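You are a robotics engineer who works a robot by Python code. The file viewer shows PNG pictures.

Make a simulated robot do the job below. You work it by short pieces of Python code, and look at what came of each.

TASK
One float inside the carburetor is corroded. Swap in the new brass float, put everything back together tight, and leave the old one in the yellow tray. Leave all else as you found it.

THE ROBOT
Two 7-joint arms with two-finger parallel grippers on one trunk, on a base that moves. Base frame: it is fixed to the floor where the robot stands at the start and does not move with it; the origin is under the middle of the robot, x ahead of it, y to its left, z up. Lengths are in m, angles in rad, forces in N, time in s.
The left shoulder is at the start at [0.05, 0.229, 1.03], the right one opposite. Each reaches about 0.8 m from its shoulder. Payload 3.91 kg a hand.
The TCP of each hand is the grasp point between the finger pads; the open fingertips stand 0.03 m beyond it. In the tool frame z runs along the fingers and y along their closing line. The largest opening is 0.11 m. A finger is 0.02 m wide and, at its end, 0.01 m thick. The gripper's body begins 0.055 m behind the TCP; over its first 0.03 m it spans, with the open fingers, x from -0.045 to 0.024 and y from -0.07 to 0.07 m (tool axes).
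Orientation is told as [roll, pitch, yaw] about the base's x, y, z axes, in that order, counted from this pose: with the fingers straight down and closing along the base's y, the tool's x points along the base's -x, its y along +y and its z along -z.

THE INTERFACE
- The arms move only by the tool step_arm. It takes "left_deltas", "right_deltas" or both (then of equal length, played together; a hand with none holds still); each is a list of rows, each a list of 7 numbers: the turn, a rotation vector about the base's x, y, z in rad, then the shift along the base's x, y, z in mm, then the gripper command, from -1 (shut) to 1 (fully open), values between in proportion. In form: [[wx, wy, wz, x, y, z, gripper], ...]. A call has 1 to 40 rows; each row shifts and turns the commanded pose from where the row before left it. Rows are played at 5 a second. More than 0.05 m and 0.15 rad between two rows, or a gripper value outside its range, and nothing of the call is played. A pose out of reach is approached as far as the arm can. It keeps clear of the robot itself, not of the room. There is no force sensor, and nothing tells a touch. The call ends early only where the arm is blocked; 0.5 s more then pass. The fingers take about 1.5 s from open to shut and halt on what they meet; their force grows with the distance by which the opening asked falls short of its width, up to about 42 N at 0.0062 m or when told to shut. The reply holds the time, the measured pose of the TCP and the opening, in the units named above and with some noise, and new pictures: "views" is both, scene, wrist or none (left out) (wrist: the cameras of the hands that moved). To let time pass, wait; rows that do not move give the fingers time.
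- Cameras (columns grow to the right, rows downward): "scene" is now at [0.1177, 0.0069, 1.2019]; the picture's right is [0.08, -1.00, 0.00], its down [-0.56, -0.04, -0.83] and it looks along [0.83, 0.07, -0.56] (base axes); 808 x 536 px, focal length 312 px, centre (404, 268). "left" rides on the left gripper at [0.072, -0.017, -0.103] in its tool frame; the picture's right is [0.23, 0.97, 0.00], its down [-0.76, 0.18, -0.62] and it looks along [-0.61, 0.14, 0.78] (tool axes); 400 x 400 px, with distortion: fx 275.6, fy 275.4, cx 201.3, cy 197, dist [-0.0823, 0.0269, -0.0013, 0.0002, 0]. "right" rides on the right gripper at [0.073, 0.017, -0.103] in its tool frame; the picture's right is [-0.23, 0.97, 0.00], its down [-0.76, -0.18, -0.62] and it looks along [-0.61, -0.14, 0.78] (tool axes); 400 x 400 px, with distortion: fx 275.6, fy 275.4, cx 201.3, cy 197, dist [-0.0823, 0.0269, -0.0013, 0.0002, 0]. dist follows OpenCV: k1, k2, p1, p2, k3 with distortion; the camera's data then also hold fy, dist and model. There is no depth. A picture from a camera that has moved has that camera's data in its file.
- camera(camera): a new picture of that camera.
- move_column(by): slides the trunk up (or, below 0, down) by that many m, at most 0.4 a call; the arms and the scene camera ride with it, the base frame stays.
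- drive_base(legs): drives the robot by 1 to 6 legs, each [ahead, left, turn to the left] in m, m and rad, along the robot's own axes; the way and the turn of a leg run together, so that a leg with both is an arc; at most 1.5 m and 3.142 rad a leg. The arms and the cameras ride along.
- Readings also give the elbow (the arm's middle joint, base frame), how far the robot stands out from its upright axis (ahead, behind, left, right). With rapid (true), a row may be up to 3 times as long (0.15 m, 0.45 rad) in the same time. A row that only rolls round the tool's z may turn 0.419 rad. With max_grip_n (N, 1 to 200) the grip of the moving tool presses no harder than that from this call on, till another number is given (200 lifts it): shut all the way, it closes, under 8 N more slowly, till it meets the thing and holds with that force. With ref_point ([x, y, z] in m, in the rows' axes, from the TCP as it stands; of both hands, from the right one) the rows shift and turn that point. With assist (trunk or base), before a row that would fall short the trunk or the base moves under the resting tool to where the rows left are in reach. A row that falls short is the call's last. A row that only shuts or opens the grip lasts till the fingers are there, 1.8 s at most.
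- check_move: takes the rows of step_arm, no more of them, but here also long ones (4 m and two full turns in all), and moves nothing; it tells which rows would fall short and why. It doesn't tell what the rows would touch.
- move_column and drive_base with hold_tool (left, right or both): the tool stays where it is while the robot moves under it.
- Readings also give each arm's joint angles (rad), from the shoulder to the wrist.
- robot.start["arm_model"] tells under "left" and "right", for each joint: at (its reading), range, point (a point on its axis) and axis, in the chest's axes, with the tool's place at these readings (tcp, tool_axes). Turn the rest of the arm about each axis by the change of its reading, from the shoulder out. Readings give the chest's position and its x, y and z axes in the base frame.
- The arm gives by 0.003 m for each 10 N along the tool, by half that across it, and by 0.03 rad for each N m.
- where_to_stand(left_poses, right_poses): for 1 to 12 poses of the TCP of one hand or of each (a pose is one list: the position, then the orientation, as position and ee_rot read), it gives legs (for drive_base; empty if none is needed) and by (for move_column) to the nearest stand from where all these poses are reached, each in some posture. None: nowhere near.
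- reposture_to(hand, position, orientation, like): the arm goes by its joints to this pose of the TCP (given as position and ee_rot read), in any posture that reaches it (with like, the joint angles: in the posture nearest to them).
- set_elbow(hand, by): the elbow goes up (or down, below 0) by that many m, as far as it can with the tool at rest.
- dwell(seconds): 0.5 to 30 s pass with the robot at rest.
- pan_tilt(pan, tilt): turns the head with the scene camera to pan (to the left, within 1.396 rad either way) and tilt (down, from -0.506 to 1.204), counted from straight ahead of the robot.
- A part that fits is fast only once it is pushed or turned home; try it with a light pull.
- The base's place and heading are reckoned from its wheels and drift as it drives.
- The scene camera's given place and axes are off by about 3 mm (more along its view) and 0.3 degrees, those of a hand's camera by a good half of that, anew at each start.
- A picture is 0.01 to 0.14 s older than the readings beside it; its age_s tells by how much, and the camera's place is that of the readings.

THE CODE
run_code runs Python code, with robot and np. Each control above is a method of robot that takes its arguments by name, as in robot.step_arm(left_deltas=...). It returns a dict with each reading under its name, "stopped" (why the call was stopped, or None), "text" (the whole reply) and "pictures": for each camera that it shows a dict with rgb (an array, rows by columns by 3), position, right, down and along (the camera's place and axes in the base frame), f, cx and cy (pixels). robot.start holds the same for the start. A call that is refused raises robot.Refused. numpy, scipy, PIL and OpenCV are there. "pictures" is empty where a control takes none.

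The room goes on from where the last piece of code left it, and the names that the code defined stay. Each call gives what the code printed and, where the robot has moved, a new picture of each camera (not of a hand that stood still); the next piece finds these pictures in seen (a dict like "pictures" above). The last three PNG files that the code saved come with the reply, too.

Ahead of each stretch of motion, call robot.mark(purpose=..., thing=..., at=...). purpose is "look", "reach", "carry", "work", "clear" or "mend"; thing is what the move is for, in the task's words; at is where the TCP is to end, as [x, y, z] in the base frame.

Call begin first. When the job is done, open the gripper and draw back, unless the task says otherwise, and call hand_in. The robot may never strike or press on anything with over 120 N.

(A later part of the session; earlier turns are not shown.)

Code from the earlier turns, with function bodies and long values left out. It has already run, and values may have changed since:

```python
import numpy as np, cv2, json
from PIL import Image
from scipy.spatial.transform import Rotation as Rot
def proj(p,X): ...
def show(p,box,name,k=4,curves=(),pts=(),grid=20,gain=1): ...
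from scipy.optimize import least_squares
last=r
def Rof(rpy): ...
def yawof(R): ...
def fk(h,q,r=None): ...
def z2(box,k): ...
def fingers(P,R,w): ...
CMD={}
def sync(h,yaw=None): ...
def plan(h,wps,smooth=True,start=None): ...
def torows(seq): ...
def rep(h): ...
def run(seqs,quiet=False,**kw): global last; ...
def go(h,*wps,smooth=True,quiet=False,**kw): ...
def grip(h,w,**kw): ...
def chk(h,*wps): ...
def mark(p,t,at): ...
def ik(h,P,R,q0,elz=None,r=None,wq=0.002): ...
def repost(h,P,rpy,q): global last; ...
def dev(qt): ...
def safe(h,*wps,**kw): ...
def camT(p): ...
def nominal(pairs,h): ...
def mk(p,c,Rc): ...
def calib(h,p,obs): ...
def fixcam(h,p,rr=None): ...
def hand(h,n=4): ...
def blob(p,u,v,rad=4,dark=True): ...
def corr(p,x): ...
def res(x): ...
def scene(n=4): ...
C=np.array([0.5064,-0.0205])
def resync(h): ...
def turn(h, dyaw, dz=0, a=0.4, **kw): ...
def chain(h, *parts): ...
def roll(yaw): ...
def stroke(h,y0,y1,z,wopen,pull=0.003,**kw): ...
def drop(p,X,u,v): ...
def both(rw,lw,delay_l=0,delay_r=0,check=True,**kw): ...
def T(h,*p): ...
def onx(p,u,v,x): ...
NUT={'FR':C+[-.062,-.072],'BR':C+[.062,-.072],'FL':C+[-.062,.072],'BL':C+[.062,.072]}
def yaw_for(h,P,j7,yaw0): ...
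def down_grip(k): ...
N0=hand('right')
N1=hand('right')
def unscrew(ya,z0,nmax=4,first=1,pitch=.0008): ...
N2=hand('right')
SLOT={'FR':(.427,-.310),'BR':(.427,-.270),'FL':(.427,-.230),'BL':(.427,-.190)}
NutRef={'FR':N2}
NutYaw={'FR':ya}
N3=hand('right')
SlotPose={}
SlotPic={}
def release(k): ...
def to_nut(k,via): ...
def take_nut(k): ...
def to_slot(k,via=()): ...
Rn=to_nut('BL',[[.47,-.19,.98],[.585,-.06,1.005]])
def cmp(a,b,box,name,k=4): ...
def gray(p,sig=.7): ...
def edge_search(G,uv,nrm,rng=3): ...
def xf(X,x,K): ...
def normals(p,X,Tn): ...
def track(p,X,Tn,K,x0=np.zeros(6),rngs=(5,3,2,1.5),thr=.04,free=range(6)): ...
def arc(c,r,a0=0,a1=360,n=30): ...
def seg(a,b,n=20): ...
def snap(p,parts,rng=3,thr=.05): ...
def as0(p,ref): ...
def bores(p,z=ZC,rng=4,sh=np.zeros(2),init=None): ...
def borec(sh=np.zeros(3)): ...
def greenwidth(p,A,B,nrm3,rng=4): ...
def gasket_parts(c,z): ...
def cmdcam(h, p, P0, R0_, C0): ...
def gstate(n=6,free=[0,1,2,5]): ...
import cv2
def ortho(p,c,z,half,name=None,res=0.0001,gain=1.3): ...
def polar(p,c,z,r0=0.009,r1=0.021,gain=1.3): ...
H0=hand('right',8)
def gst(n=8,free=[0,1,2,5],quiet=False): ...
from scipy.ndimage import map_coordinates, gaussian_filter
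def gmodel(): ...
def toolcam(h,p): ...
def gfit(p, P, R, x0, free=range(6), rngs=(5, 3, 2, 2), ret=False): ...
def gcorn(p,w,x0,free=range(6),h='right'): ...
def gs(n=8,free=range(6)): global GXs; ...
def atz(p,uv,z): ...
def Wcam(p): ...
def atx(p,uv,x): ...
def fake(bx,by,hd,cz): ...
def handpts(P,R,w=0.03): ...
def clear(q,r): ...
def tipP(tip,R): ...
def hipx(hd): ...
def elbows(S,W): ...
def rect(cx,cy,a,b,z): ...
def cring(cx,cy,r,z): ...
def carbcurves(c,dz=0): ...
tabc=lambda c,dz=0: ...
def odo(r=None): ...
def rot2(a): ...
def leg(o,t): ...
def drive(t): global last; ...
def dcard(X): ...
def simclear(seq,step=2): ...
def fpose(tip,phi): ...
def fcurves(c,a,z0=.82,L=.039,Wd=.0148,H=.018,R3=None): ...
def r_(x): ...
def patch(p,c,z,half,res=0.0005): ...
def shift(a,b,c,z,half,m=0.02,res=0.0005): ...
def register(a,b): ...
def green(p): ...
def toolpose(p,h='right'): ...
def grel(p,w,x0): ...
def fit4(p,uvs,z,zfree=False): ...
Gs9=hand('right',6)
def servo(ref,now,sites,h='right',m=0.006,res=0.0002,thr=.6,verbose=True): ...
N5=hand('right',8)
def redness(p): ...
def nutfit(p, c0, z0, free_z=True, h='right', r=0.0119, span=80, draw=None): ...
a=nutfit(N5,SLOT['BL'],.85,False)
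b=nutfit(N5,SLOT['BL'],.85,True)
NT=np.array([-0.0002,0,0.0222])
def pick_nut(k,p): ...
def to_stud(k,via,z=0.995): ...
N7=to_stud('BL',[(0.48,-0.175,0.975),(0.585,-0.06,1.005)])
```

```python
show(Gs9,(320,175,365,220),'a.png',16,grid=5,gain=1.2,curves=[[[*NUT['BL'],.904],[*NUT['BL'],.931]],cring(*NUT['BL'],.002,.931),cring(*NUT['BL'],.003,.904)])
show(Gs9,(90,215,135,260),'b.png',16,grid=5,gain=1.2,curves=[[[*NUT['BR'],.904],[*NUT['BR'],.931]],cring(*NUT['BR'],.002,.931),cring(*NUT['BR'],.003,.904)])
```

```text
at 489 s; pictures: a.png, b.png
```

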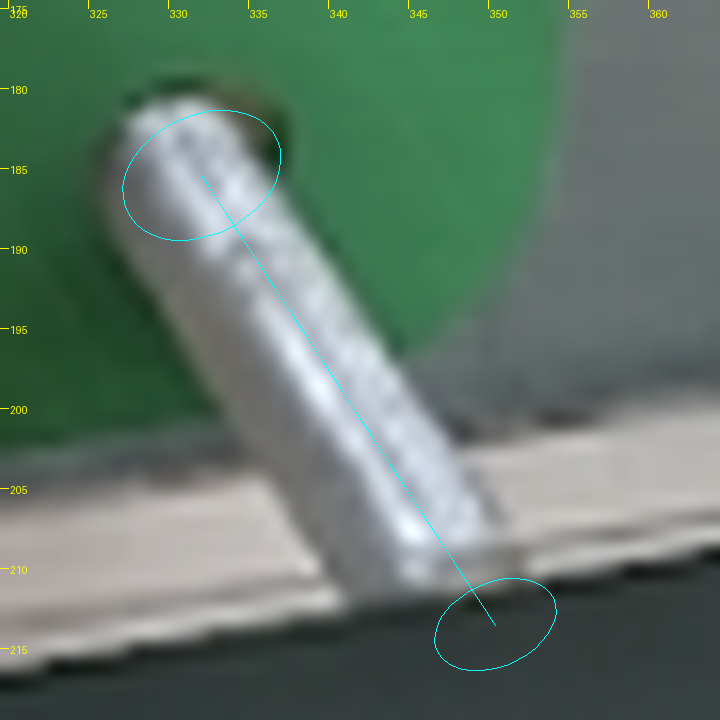

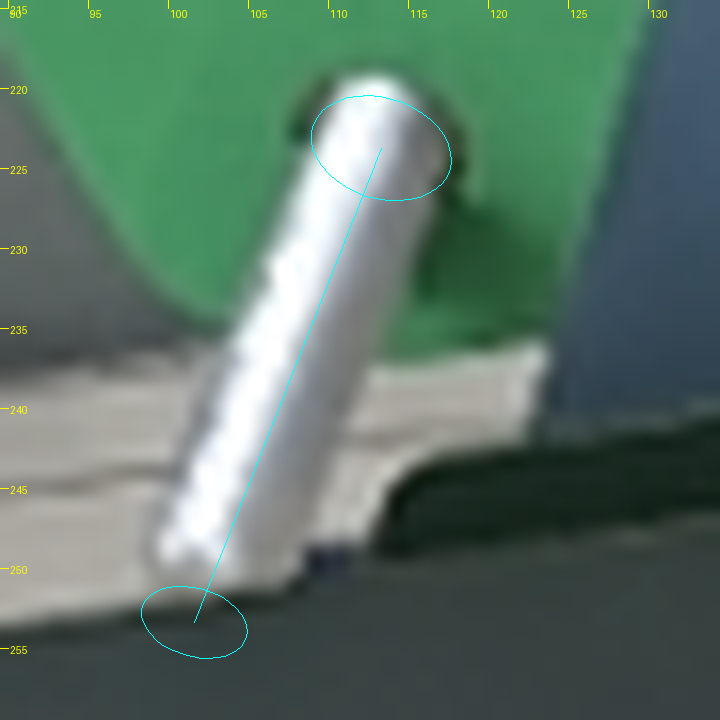

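```python
c0=np.array([C[0]+.0002,C[1]-.001]); cur=[]
for s in(1,-1):
    q=c0+[.062,s*.072]; cur+=[[[*q,.9051],[*q,.9321]],cring(*q,.002,.9321),cring(*q,.003,.9051)]
show(H0,(315,163,360,208),'a.png',16,grid=5,gain=1.2,curves=cur); show(H0,(88,202,133,247),'b.png',16,grid=5,gain=1.2,curves=cur)
```

```text
at 489 s; pictures: a.png, b.png
```

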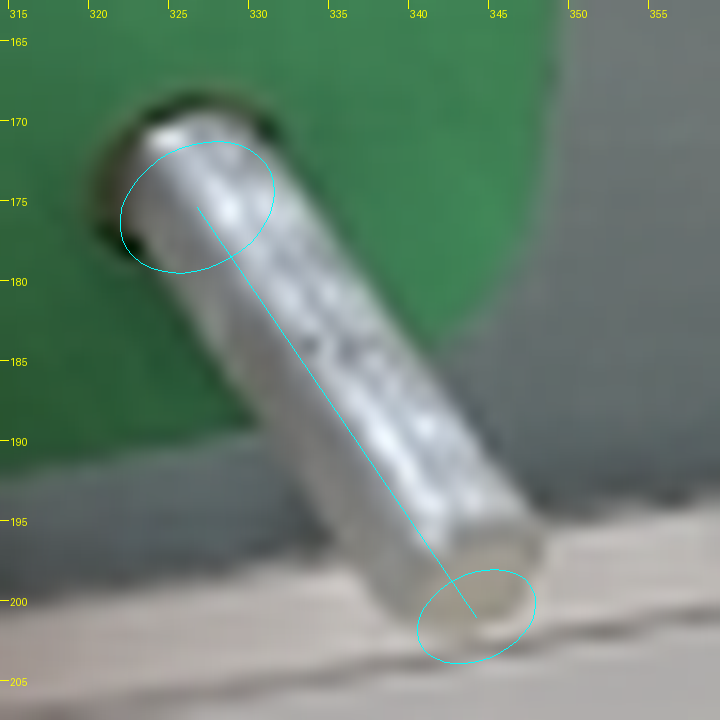

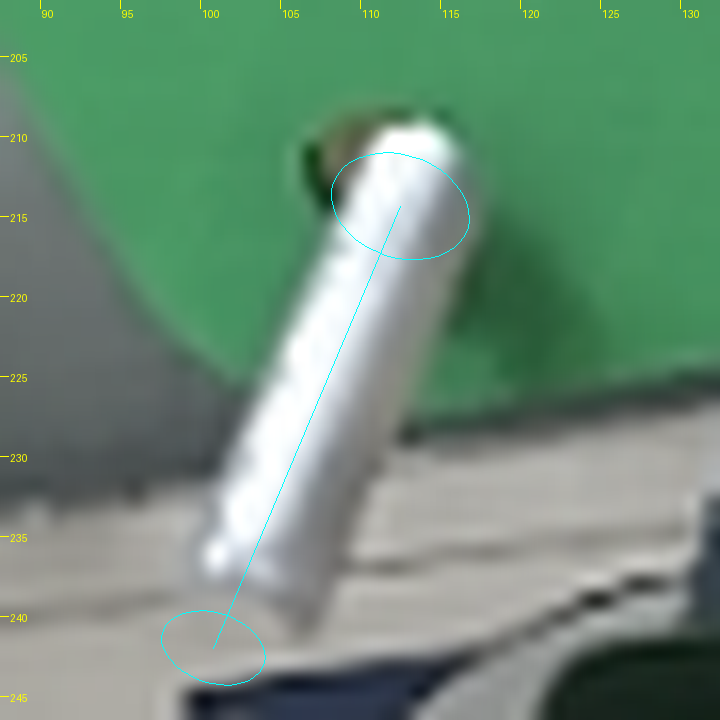

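```python
def onto(k,p,uv,zt=0.9562):
    P,R=toolpose(p); x,t,n=nutfit(p,P[:2],P[2]-.0222,False); s=atz(p,uv,.931); d=s[:2]-x[:2]; print('stud',np.round(s,4),'move',np.round(d*1000,2),'held',np.round(t*1000,2))
    assert np.abs(d).max()<.004
    go('right',dict(d=[d[0],d[1],-.014],v=.014),dict(z=.966,v=.009),dict(z=zt,v=.003))
    q=hand('right',8); P,R=toolpose(q); a=nutfit(q,P[:2],P[2]-.0222,False); b=nutfit(q,P[:2],P[2]-.0222,True); print('held',np.round(a[1]*1000,2),np.round(b[1]*1000,2))
    Image.fromarray(np.hstack([np.array(Image.fromarray((255*(p_['rgb'][115:205,160:250]/255.)**.75).astype(np.uint8)).resize((540,540),Image.LANCZOS)) for p_ in (q,NutRef[k])])).save('a.png')
    return q
N8=onto('BL',N7,(202.1,126.7))
```

```text
stud [0.5677 0.0514 0.931 ] move [-0.23 -0.59] held [ 0.07 -0.22 22.2 ]
right t=491.2 P=[0.5682 0.0517 0.9569] err_mm=[-1.7  0.   0.7] yaw=0.907 rerr=[-0.002 -0.004 -0.005] w=0.0236 j7=-2.803 
held [ 0.03 -0.23 22.2 ] [ 0.63 -0.1  21.35]
at 491 s; pictures: scene, right, a.png
```

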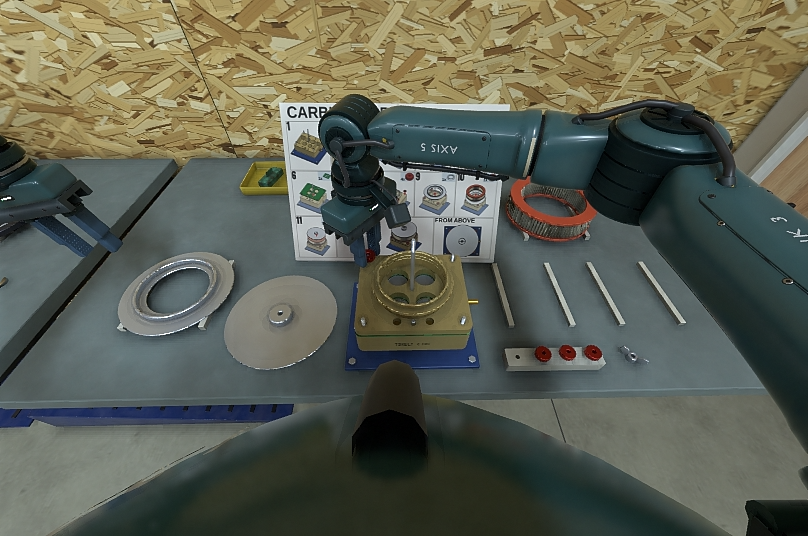

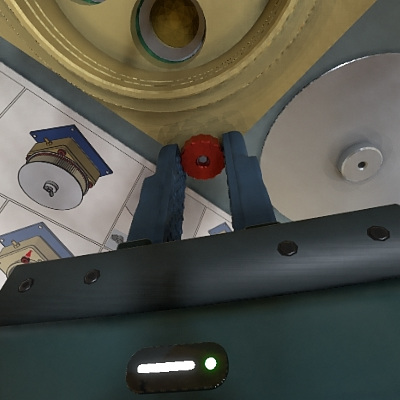

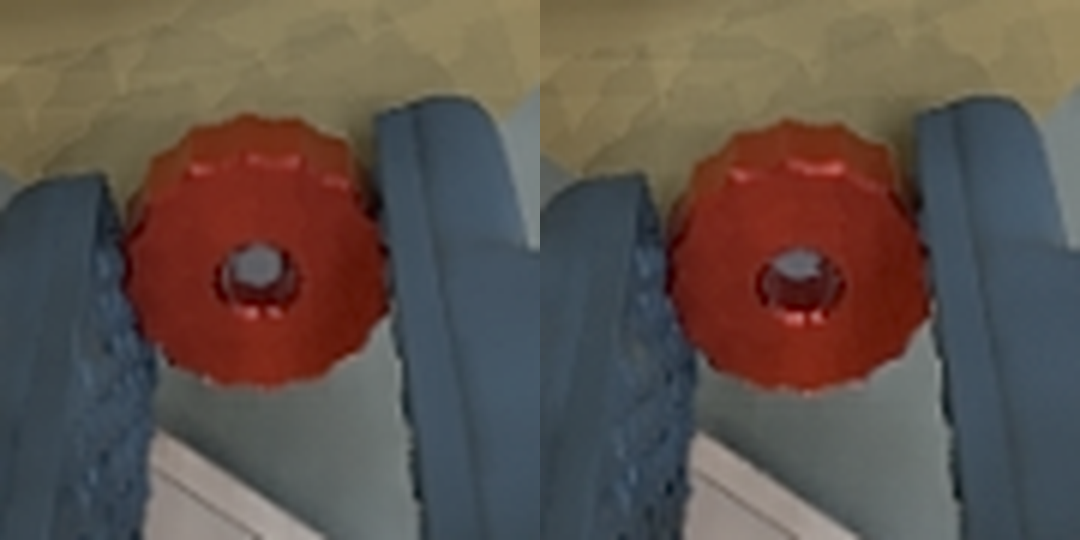

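```python
def nview(ps,name='a.png',k=5):
    Image.fromarray(np.hstack([np.array(Image.fromarray((255*(p_['rgb'][125:195,168:238]/255.)**.7).astype(np.uint8)).resize((70*k,70*k),Image.LANCZOS)) for p_ in ps])).save(name)
def nstate(lbl=''):
    q=hand('right',8); P,R=toolpose(q); a=nutfit(q,P[:2],P[2]-.0222,False); print(lbl,'nut in tool',np.round(a[1]*1000,2),'TCP',np.round(P,4),'cmd z',round(CMD['right'][2],4),'w',last['right_width']); return q
k='BL'; y1=NutYaw[k]; y0=y1+5.5
mark('work','thumb nut',[*NUT[k],.952])
go('right',dict(z=0.9535,n=1),quiet=True); A0=nstate('pressed')
run({'right':chain('right',roll(y1))}); A1=nstate('turned')
grip('right',0.032); A2=nstate('open')
nview([N8,A0,A1,A2])
```

```text
pressed nut in tool [-0.14 -0.22 22.2 ] TCP [0.5693 0.0523 0.9546] cmd z 0.9535 w 0.0236
right t=495.6 P=[0.568  0.0513 0.9526] err_mm=[-2.  -0.4 -0.9] yaw=-4.593 rerr=[ 0.005 -0.    -0.   ] w=0.0235 j7=2.69 
turned nut in tool [-0.01 -0.08 22.2 ] TCP [0.568  0.0513 0.9526] cmd z 0.9535 w 0.0235
right t=496.2 P=[0.5667 0.0504 0.953 ] err_mm=[-3.2 -1.3 -0.5] yaw=-4.593 rerr=[ 0.    -0.002 -0.004] w=0.0323 j7=2.691 
open nut in tool [-1.35 -0.32 22.2 ] TCP [0.5667 0.0504 0.953 ] cmd z 0.9535 w 0.0323
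at 496 s; pictures: scene, right, a.png
```

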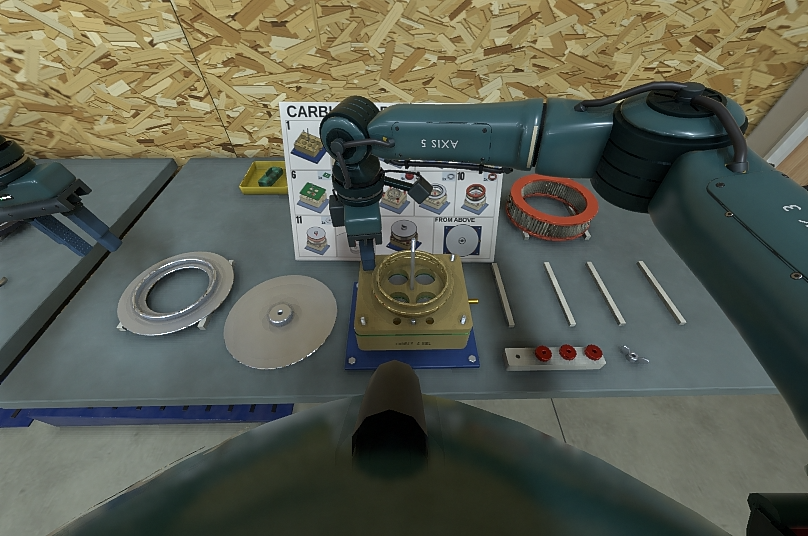

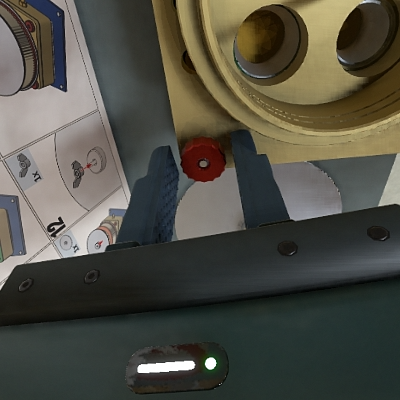

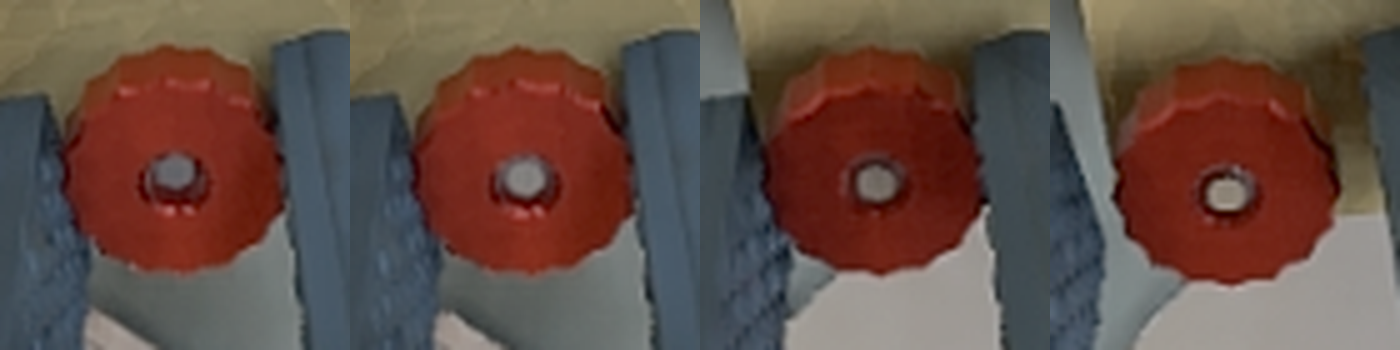

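```python
def tstroke(k,z,ang=5.5,first=False,**kw):
    y0=NutYaw[k]+5.5
    run({'right':chain('right',[dict(z=z,n=1,raw=1)],roll(y0),('g',0.),roll(y0-ang))},**kw)
CMD_shift=np.array([0.0003,0.0005,0])
go('right',dict(d=CMD_shift,z=0.9533,n=1),quiet=True)
run({'right':chain('right',roll(y0))},quiet=True); A3=nstate('back')
run({'right':chain('right',('g',0.),roll(y1))}); A4=nstate('2')
run({'right':chain('right',('g',0.032),[dict(z=0.9525,n=1,raw=1)],roll(y0),('g',0.),roll(y1))}); A5=nstate('3')
nview([A3,A4,A5,N0],'a.png')
Image.fromarray(np.hstack([p['rgb'] for p in (N0,N1,N2,N3)])).save('b.png')
```

```text
back nut in tool [-0.44 -1.08 22.2 ] TCP [0.5686 0.0523 0.9522] cmd z 0.9533 w 0.0323
right t=504.7 P=[0.5677 0.0515 0.9519] err_mm=[-2.6 -0.7 -1.4] yaw=-4.593 rerr=[ 0.002  0.002 -0.001] w=0.0238 j7=2.688 
2 nut in tool [-0.3  -0.15 22.2 ] TCP [0.5677 0.0515 0.9519] cmd z 0.9533 w 0.0238
right t=512.9 P=[0.5676 0.0515 0.9517] err_mm=[-2.7 -0.7 -0.8] yaw=-4.593 rerr=[-0.002 -0.001 -0.   ] w=0.0233 j7=2.69 
3 nut in tool [ 0.65  0.04 22.2 ] TCP [0.5676 0.0515 0.9517] cmd z 0.9525 w 0.0233
at 513 s; pictures: scene, right, a.png, b.png
```

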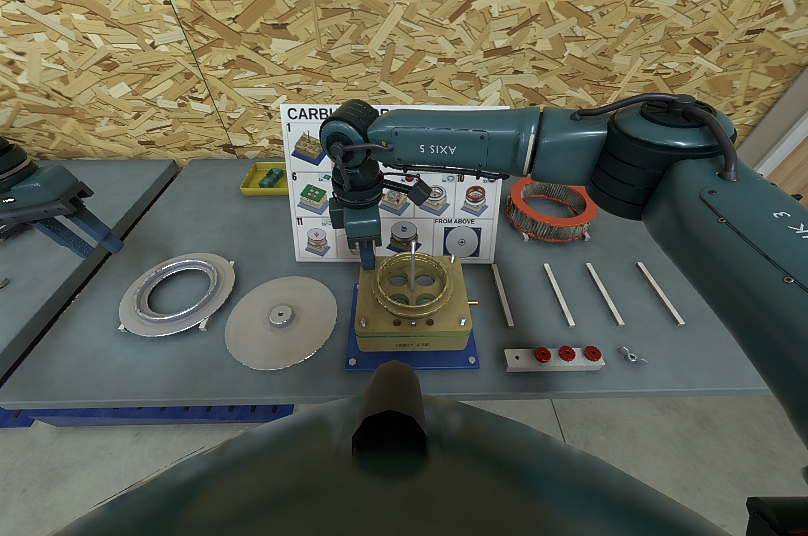

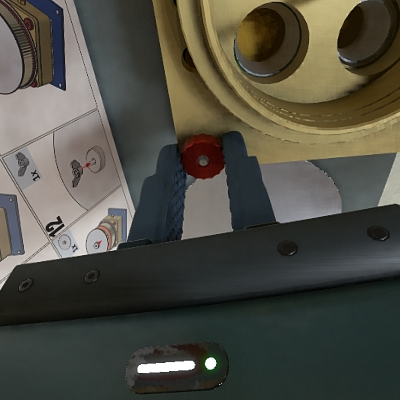

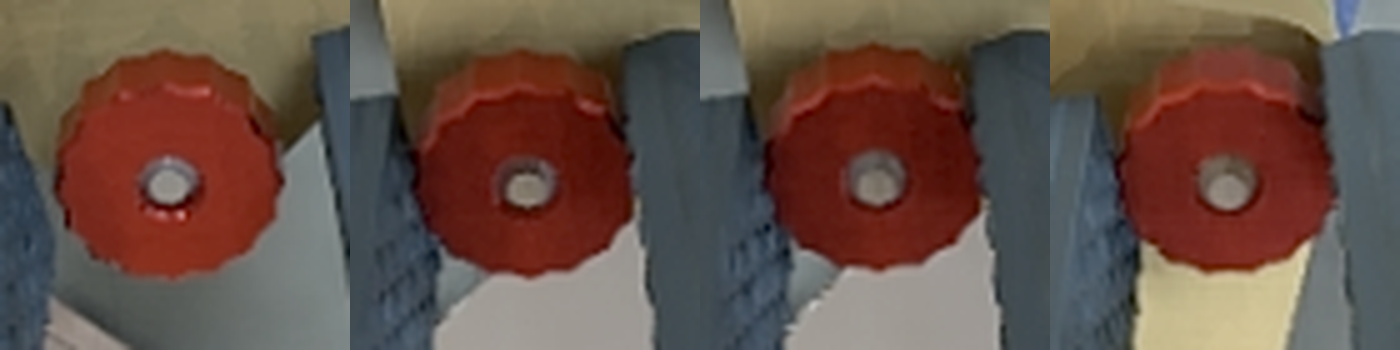

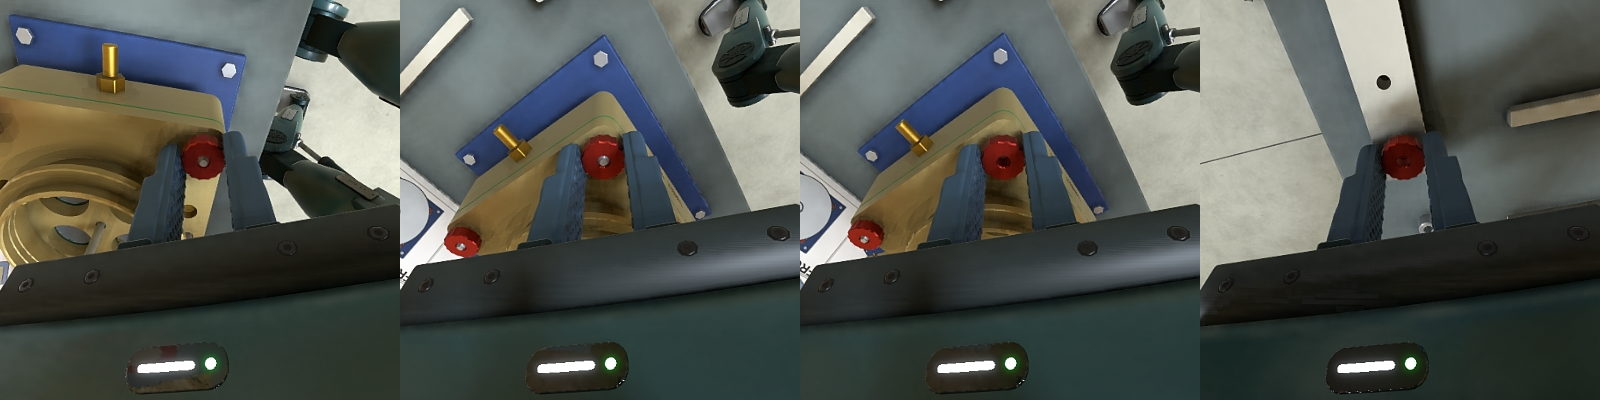

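```python
def knurl(p,ns=(16,)):
    P,R=toolpose(p); x,t,n=nutfit(p,P[:2],P[2]-.0222,False); g=redness(p)
    th=np.radians(np.arange(-70,70.1,1.0)); rr=np.arange(.0095,.0145,.00005)
    U=-np.cos(th)[:,None]*R[:,0]+np.sin(th)[:,None]*R[:,1]
    q=proj(p,(x+rr[None,:,None]*U[:,None]).reshape(-1,3)).reshape(len(th),len(rr),2); v=map_coordinates(g,[q[...,1],q[...,0]],order=3)
    vi=v[:,:12].mean(1); vo=v[:,-12:].mean(1); r=rr[0]+.00005*np.clip((v-vo[:,None])/(vi-vo)[:,None],0,1).sum(1)
    out=[]
    for m in ns:
        A=np.c_[np.cos(m*th),np.sin(m*th),np.ones_like(th),th,th**2]; c=np.linalg.lstsq(A,r,rcond=None)[0]; out.append((m,round(np.hypot(c[0],c[1])*1000,3),round(np.arctan2(c[1],c[0])/m,3)))
    return out
print(knurl(A3,range(10,22)))
for nm in ('N6','N8','A0','A1','A2','A3','A4','A5'): print(nm,knurl(globals()[nm],(14,15,16,18)))
```

```text
[(10, np.float64(0.036), np.float64(-0.301)), (11, np.float64(0.024), np.float64(0.056)), (12, np.float64(0.081), np.float64(0.033)), (13, np.float64(0.063), np.float64(0.032)), (14, np.float64(0.038), np.float64(-0.202)), (15, np.float64(0.162), np.float64(-0.188)), (16, np.float64(0.213), np.float64(-0.177)), (17, np.float64(0.168), np.float64(-0.171)), (18, np.float64(0.056), np.float64(-0.17)), (19, np.float64(0.023), np.float64(0.03)), (20, np.float64(0.028), np.float64(0.005)), (21, np.float64(0.017), np.float64(-0.094))]
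N6 [(14, np.float64(0.006), np.float64(-0.092)), (15, np.float64(0.116), np.float64(-0.164)), (16, np.float64(0.223), np.float64(-0.143)), (18, np.float64(0.126), np.float64(-0.113))]
N8 [(14, np.float64(0.063), np.float64(-0.137)), (15, np.float64(0.171), np.float64(-0.145)), (16, np.float64(0.216), np.float64(-0.134)), (18, np.float64(0.048), np.float64(-0.087))]
A0 [(14, np.float64(0.063), np.float64(-0.153)), (15, np.float64(0.186), np.float64(-0.17)), (16, np.float64(0.234), np.float64(-0.161)), (18, np.float64(0.036), np.float64(-0.127))]
A1 [(14, np.float64(0.059), np.float64(-0.178)), (15, np.float64(0.194), np.float64(-0.187)), (16, np.float64(0.25), np.float64(-0.176)), (18, np.float64(0.064), np.float64(-0.153))]
A2 [(14, np.float64(0.076), np.float64(0.198)), (15, np.float64(0.197), np.float64(-0.209)), (16, np.float64(0.254), np.float64(-0.189)), (18, np.float64(0.09), np.float64(-0.164))]
A3 [(14, np.float64(0.038), np.float64(-0.202)), (15, np.float64(0.162), np.float64(-0.188)), (16, np.float64(0.213), np.float64(-0.177)), (18, np.float64(0.056), np.float64(-0.17))]
A4 [(14, np.float64(0.049), np.float64(-0.22)), (15, np.float64(0.206), np.float64(-0.209)), (16, np.float64(0.263), np.float64(-0.196)), (18, np.float64(0.046), np.float64(-0.168))]
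A5 [(14, np.float64(0.013), np.float64(-0.156)), (15, np.float64(0.18), np.float64(0.202)), (16, np.float64(0.268), np.float64(0.189)), (18, np.float64(0.077), np.float64(-0.174))]
at 513 s; pictures: none, as the robot has not moved
```

```python
def ph(lbl=''):
    q=hand('right',8); m,a,p_=knurl(q)[0]; P,R=toolpose(q); t=nutfit(q,P[:2],P[2]-.0222,False)[1]
    e=Rot.from_matrix(R@Rof(CMD['right'][3:6]).T).as_rotvec()
    print(lbl,'phase',p_,'amp',a,'nut',np.round(t*1000,2)[:2],'yaw err',round(e[2],3),'w',last['right_width'],'z',round(P[2],4)); return q,p_
wrap=lambda d:(d+np.pi/16)%(np.pi/8)-np.pi/16
ys=y1+3.6
run({'right':chain('right',('g',0.032),[dict(z=0.9518,n=1,raw=1)],roll(ys),('g',0.))},quiet=True)
B0,p0=ph('gripped'); Bs=[B0]
for i,a in enumerate((1.0,1.0,0.6,0.6)):
    go('right',dict(yaw=CMD['right'][5]-a,a=.3),quiet=True); q,p1=ph(f'turn {a}'); Bs.append(q)
    if abs(wrap(p1-p0))>0.05: print('slipped'); break
    p0=p1
nview(Bs[-4:]+[N0],k=4)
```

```text
gripped phase 0.113 amp 0.233 nut [-1.37 -0.  ] yaw err 0.0 w 0.0234 z 0.9523
turn 1.0 phase 0.111 amp 0.232 nut [-1.55  0.03] yaw err -0.002 w 0.0234 z 0.9519
turn 1.0 phase 0.125 amp 0.192 nut [-1.55 -0.15] yaw err 0.0 w 0.0234 z 0.9513
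turn 0.6 phase 0.151 amp 0.227 nut [-1.69 -0.24] yaw err 0.002 w 0.0234 z 0.9505
turn 0.6 phase 0.121 amp 0.246 nut [-1.37 -0.03] yaw err 0.009 w 0.0234 z 0.9511
at 522 s; pictures: scene, right, a.png
```

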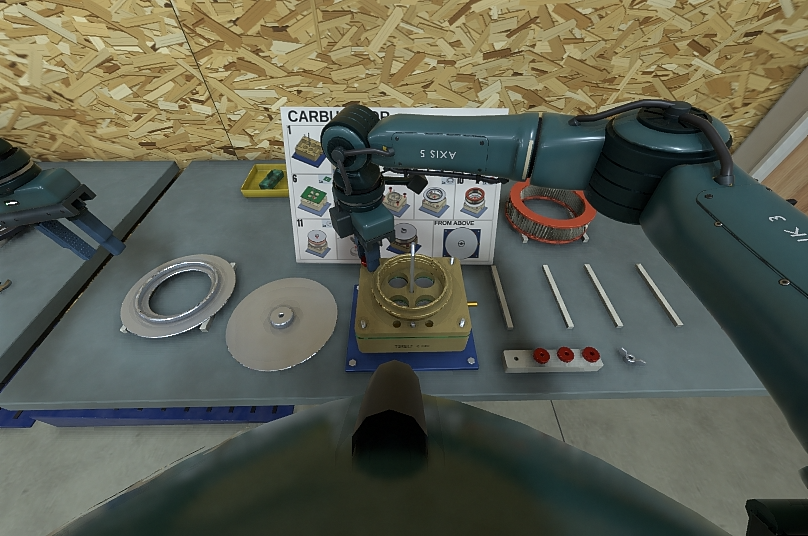

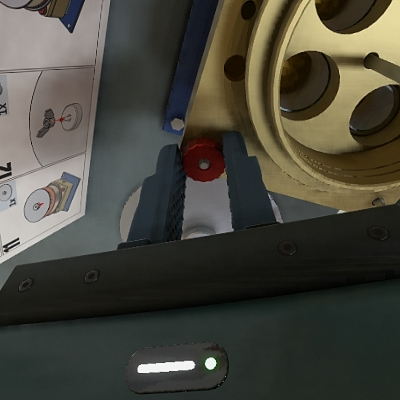

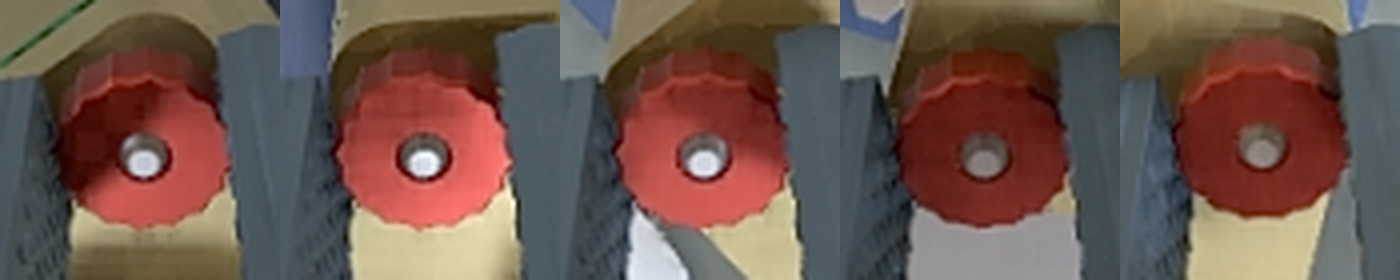

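```python
p0=p1
for a in (0.3,0.3):
    go('right',dict(yaw=CMD['right'][5]-a,a=.15),quiet=True); q,p1=ph(f'turn {a}'); Bs.append(q); print(last['right_joint angles'][6])
    if abs(wrap(p1-p0))>0.06: print('slipped'); break
    p0=p1
nview(Bs[-3:]+[N0],k=5)
```

```text
turn 0.3 phase 0.117 amp 0.245 nut [-1.27  0.03] yaw err 0.01 w 0.0234 z 0.9511
2.581
turn 0.3 phase 0.119 amp 0.224 nut [-1.28  0.03] yaw err 0.005 w 0.0234 z 0.9511
2.885
at 524 s; pictures: scene, right, a.png
```

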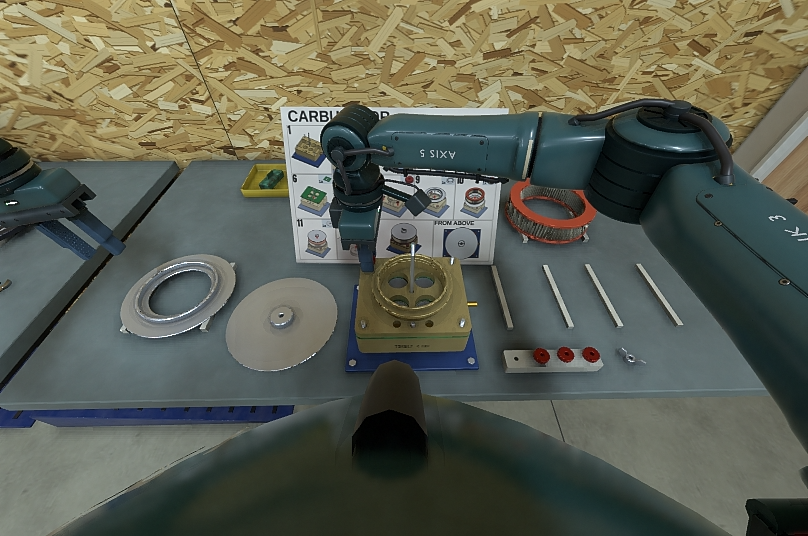

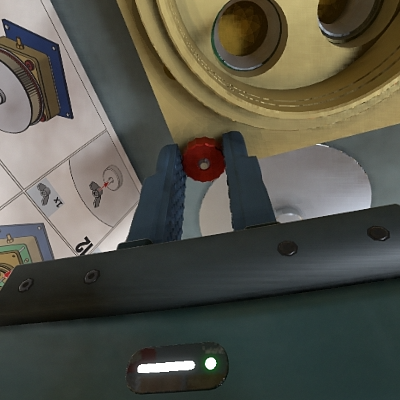

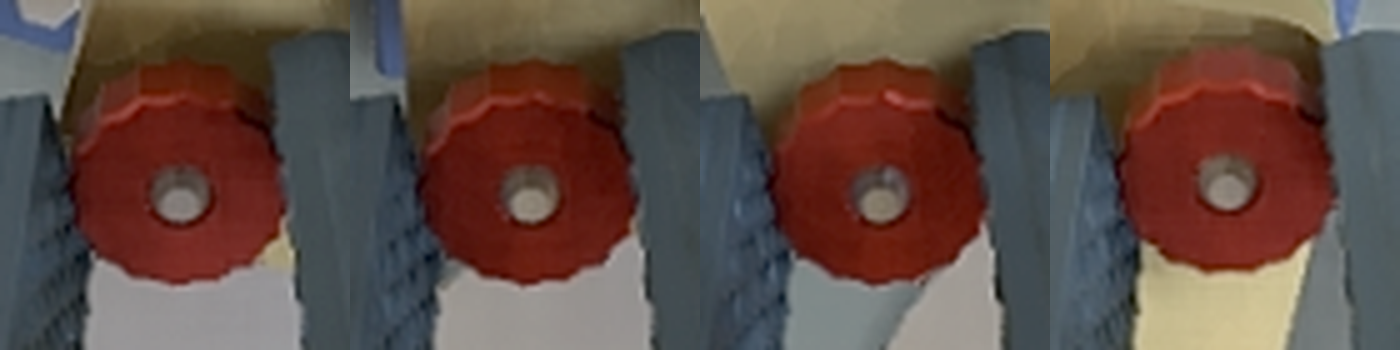

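```python
def prot(p,c0,z0,name=None):
    x,t,n=nutfit(p,c0,z0,False); P,R=toolpose(p)
    e1=np.r_[x[:2]-p['position'][:2],0]; e1/=np.linalg.norm(e1); e2=np.cross([0,0,1],e1)
    a=np.arange(-.006,.006,.00003); A,B=np.meshgrid(-a,-a,indexing='ij')
    uv=proj(p,x+A.reshape(-1,1)*e1+B.reshape(-1,1)*e2).astype(np.float32).reshape(len(a),len(a),2)
    im=np.clip(cv2.remap((255*(p['rgb']/255.)**.7).astype(np.float32),uv[...,0],uv[...,1],cv2.INTER_CUBIC),0,255).astype(np.uint8)
    tan=np.linalg.norm(x[:2]-p['position'][:2])/(p['position'][2]-x[2])
    for dz in range(-3,4):
        r=int(round(200-dz*.001*tan/.00003)); im[r,:60 if dz==0 else 25]=(0,255,255); im[r,-60 if dz==0 else -25:]=(0,255,255)
        if dz==0: im[r,::10]=(0,255,255)
    return im
L=[prot(Rn,NUT['BL'],.930),prot(N0,NUT['FR'],.930)]
for p_ in (A0,A1,A4,A5,B0,Bs[-1]):
    P,R=toolpose(p_); L.append(prot(p_,P[:2],P[2]-.0222))
Image.fromarray(np.vstack([np.hstack(L[:4]),np.hstack(L[4:])])).save('a.png'); print(toolpose(Rn)[0],toolpose(N0)[0])
```

```text
[0.5672 0.0522 0.9831] [ 0.4449 -0.0918  0.9517]
at 524 s; pictures: a.png
```

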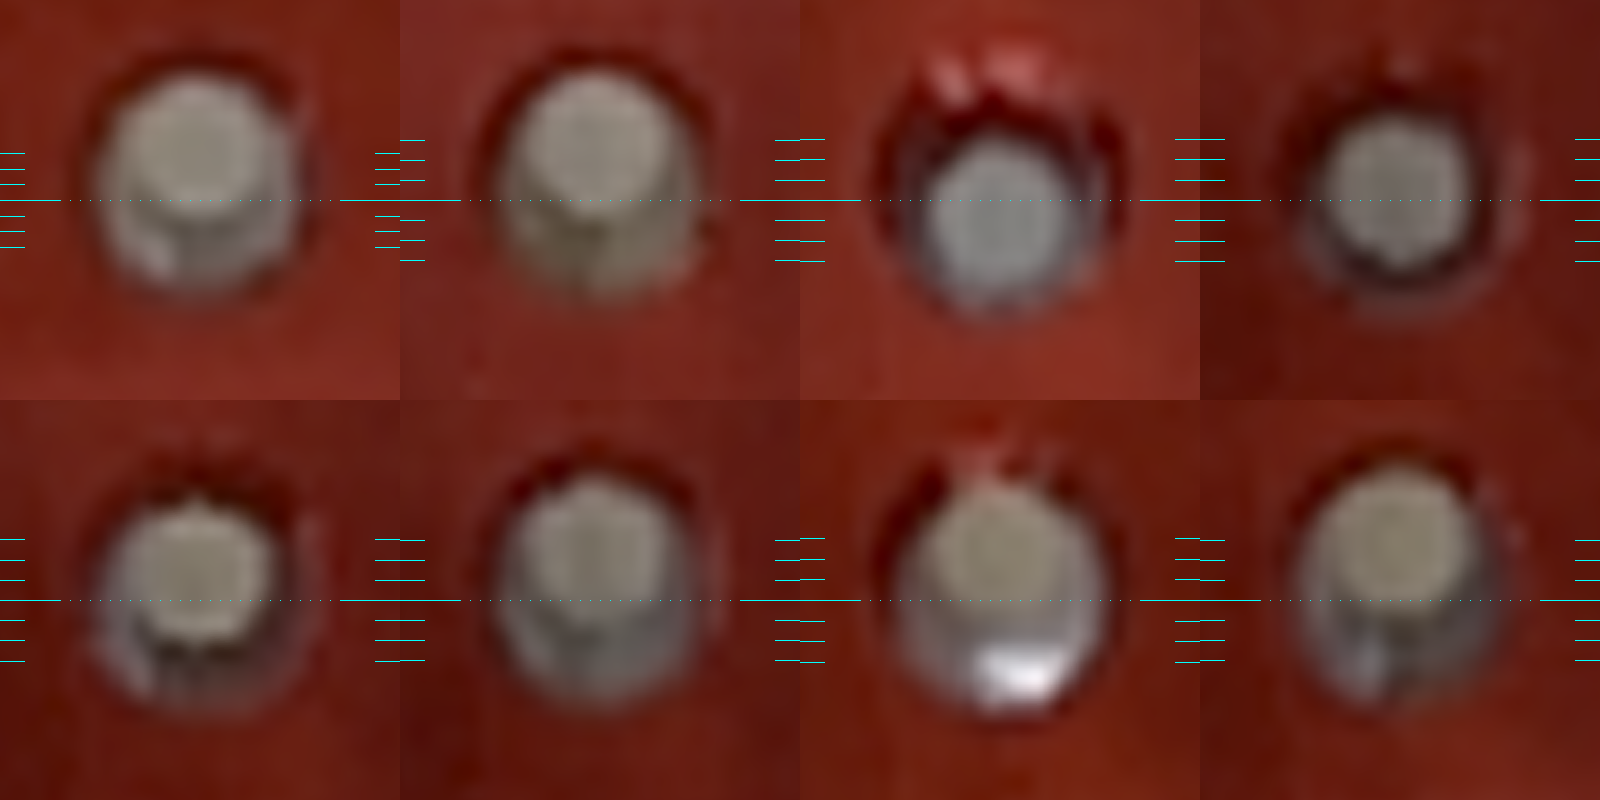

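```python
ys=y1+2.4
run({'right':chain('right',('g',0.032),[dict(z=0.9515,n=1,raw=1)],roll(ys),('g',0.))},quiet=True)
B1,p0=ph('gripped'); Bs=[B1]; tot=20.3
for a in (0.6,0.6,0.6,0.6):
    go('right',dict(yaw=CMD['right'][5]-a,a=.2),quiet=True); tot+=a; q,p1=ph(f'total {tot:.1f}'); Bs.append(q)
    if abs(wrap(p1-p0))>0.06: print('slipped'); break
    p0=p1
L=[]
for p_ in Bs[-4:]:
    P,R=toolpose(p_); L.append(prot(p_,P[:2],P[2]-.0222))
Image.fromarray(np.hstack(L)).save('a.png'); nview(Bs[-4:],'b.png')
```

```text
gripped phase -0.113 amp 0.186 nut [-2.53 -0.24] yaw err -0.002 w 0.0236 z 0.9495
total 20.9 phase -0.055 amp 0.211 nut [-2.09 -0.33] yaw err 0.012 w 0.0237 z 0.9495
total 21.5 phase -0.068 amp 0.14 nut [-1.91 -0.28] yaw err 0.012 w 0.0233 z 0.9496
total 22.1 phase -0.187 amp 0.246 nut [-0.81 -0.26] yaw err 0.006 w 0.0239 z 0.9506
slipped
at 532 s; pictures: scene, right, a.png, b.png
```

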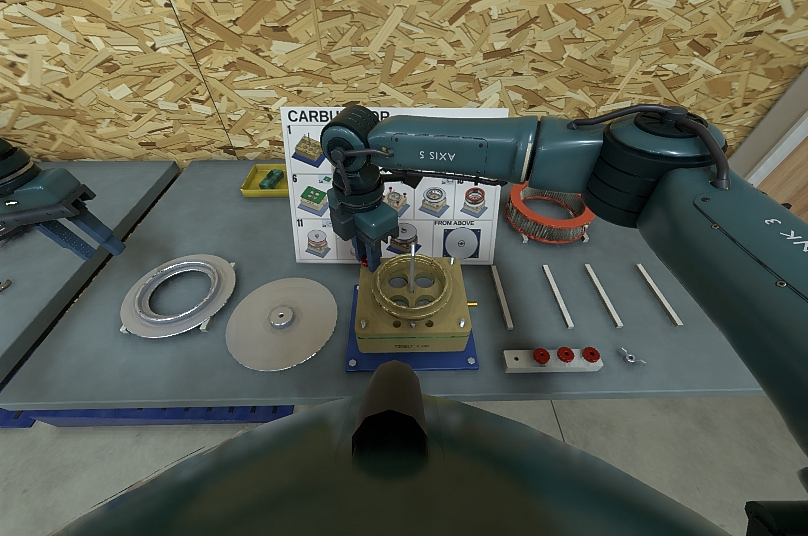

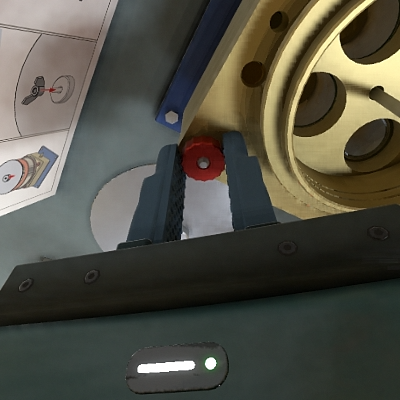

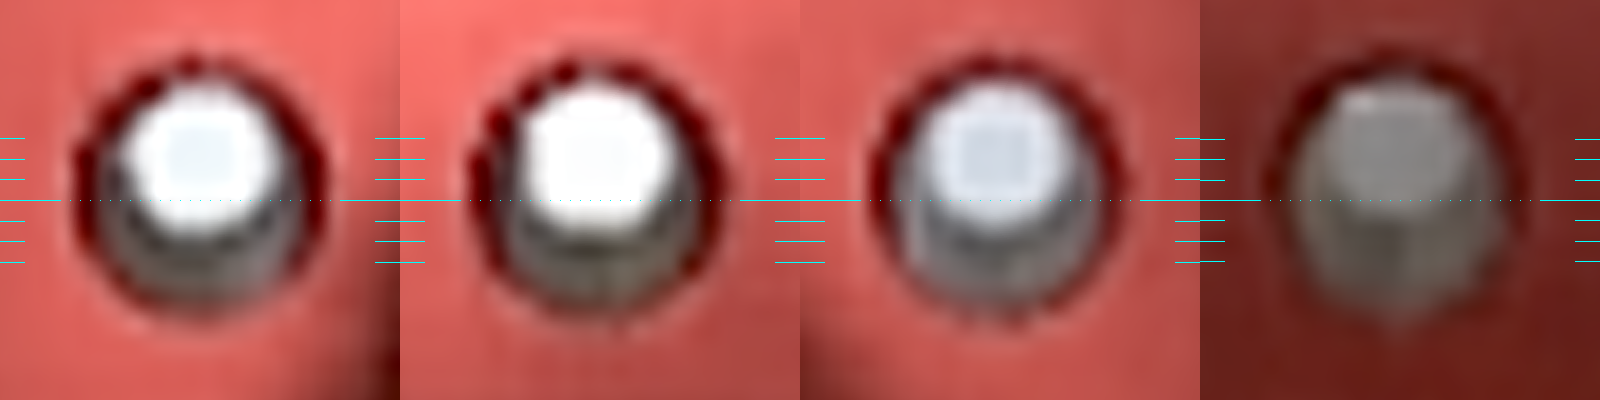

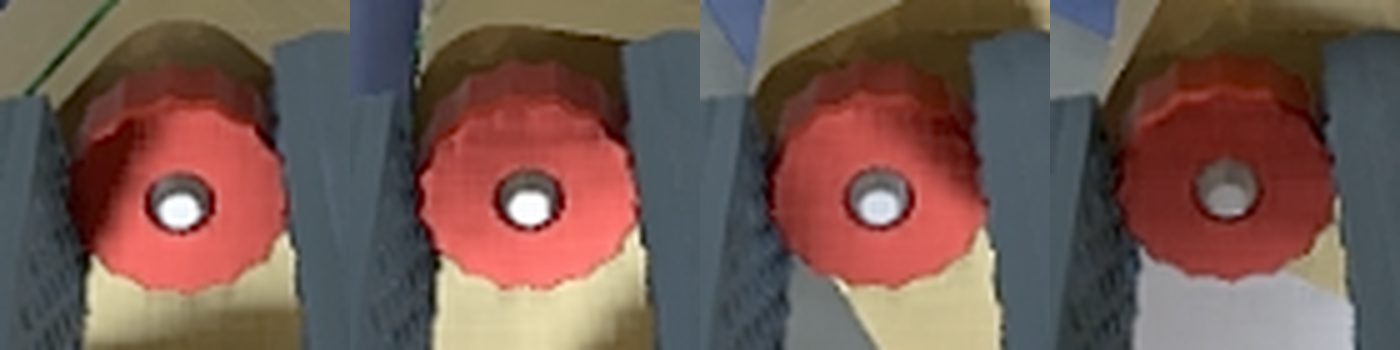

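```python
p0=p1
for a in (0.15,0.15):
    go('right',dict(yaw=CMD['right'][5]-a,a=.15),quiet=True); tot+=a; q,p1=ph(f'total {tot:.2f}'); Bs.append(q); print('   slip',round(wrap(p1-p0),3)); s_=wrap(p1-p0); p0=p1
    if s_>0.11: break
nview(Bs[-3:],'b.png')
```

```text
total 22.25 phase -0.026 amp 0.176 nut [-0.47 -0.18] yaw err 0.007 w 0.0234 z 0.9505
   slip 0.161
at 532 s; pictures: scene, right, b.png
```

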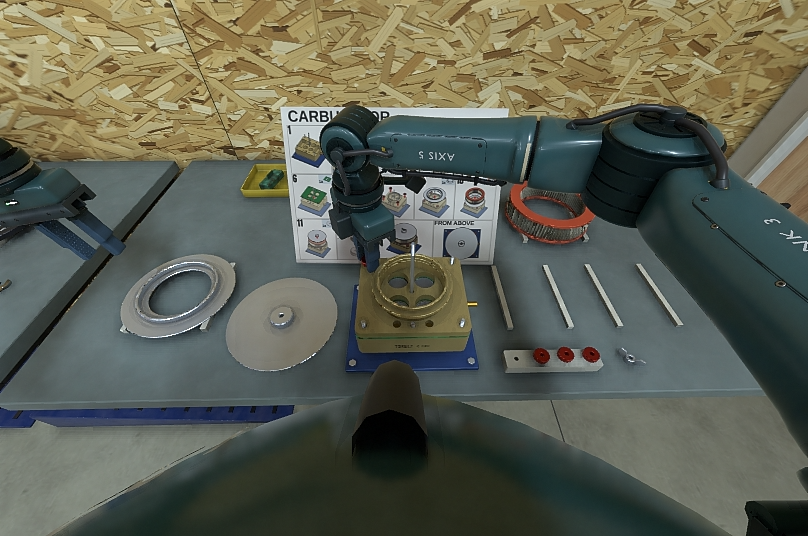

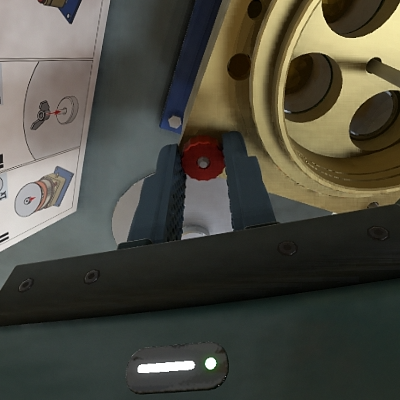

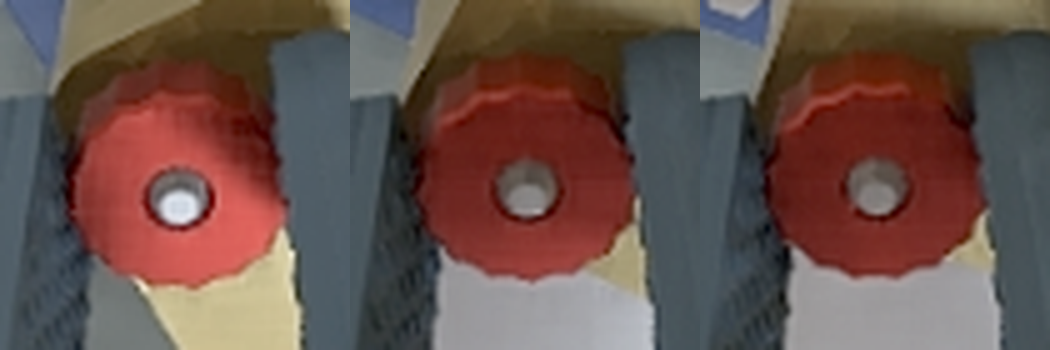

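```python
def fetch(k,via,zup=1.0):
    mark('clear','thumb nut',[*CMD['right'][:2],zup])
    grip('right',0.033); 
    y0=CMD['right'][5]; y=-np.pi/2; P=SlotPose[k][:3]+[0,0,.022]
    go('right',dict(z=.982,v=.016),quiet=True,smooth=False) if False else None
    mark('reach','thumb nut',SlotPose[k][:3])
    pts=[np.r_[CMD['right'][:2],.985]]+[np.array(v) for v in via]+[P+[0,0,.02]]
    L_=np.cumsum([0]+[np.linalg.norm(a-b) for a,b in zip(pts[:-1],pts[1:])])
    safe('right',dict(p=pts[0],v=.016),*[dict(p=q,yaw=y0+(y-y0)*l/L_[-1],a=.148) for q,l in zip(pts[1:],L_[1:])],dict(p=P,v=.012))
    q=pick_nut(k,hand('right',8)); assert 0.022<last['right_width']<0.026
    return q
N6=fetch('FR',[(0.585,-0.06,1.005),(0.52,-0.2,0.975)])
N7=to_stud('FR',[(0.435,-0.17,0.98)])
```

```text
right t=532.9 P=[0.5685 0.0528 0.9506] err_mm=[-1.8  0.6 -0.9] yaw=-4.143 rerr=[ 0.003 -0.001  0.003] w=0.033 j7=2.238 
right t=538.4 P=[ 0.4256 -0.3091  0.8938] err_mm=[-2.3  0.2 -0.5] yaw=-1.571 rerr=[0.001 0.002 0.004] w=0.033 j7=-0.684 
move [  0.1  -1.9 -21.6] 65
right t=540.1 P=[ 0.4275 -0.311   0.8724] err_mm=[-0.6  0.2 -0.3] yaw=-1.571 rerr=[0.001 0.005 0.003] w=0.0233 j7=-0.688 
held [ 0.71 -0.22 22.2 ] [ 1.02 -0.15 21.75]
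right t=545.4 P=[ 0.4459 -0.0917  0.9938] err_mm=[-0.3 -0.  -1.2] yaw=1.193 rerr=[-0.005 -0.004  0.004] w=0.0233 j7=-2.834
at 545 s; pictures: scene, right, a.png
```

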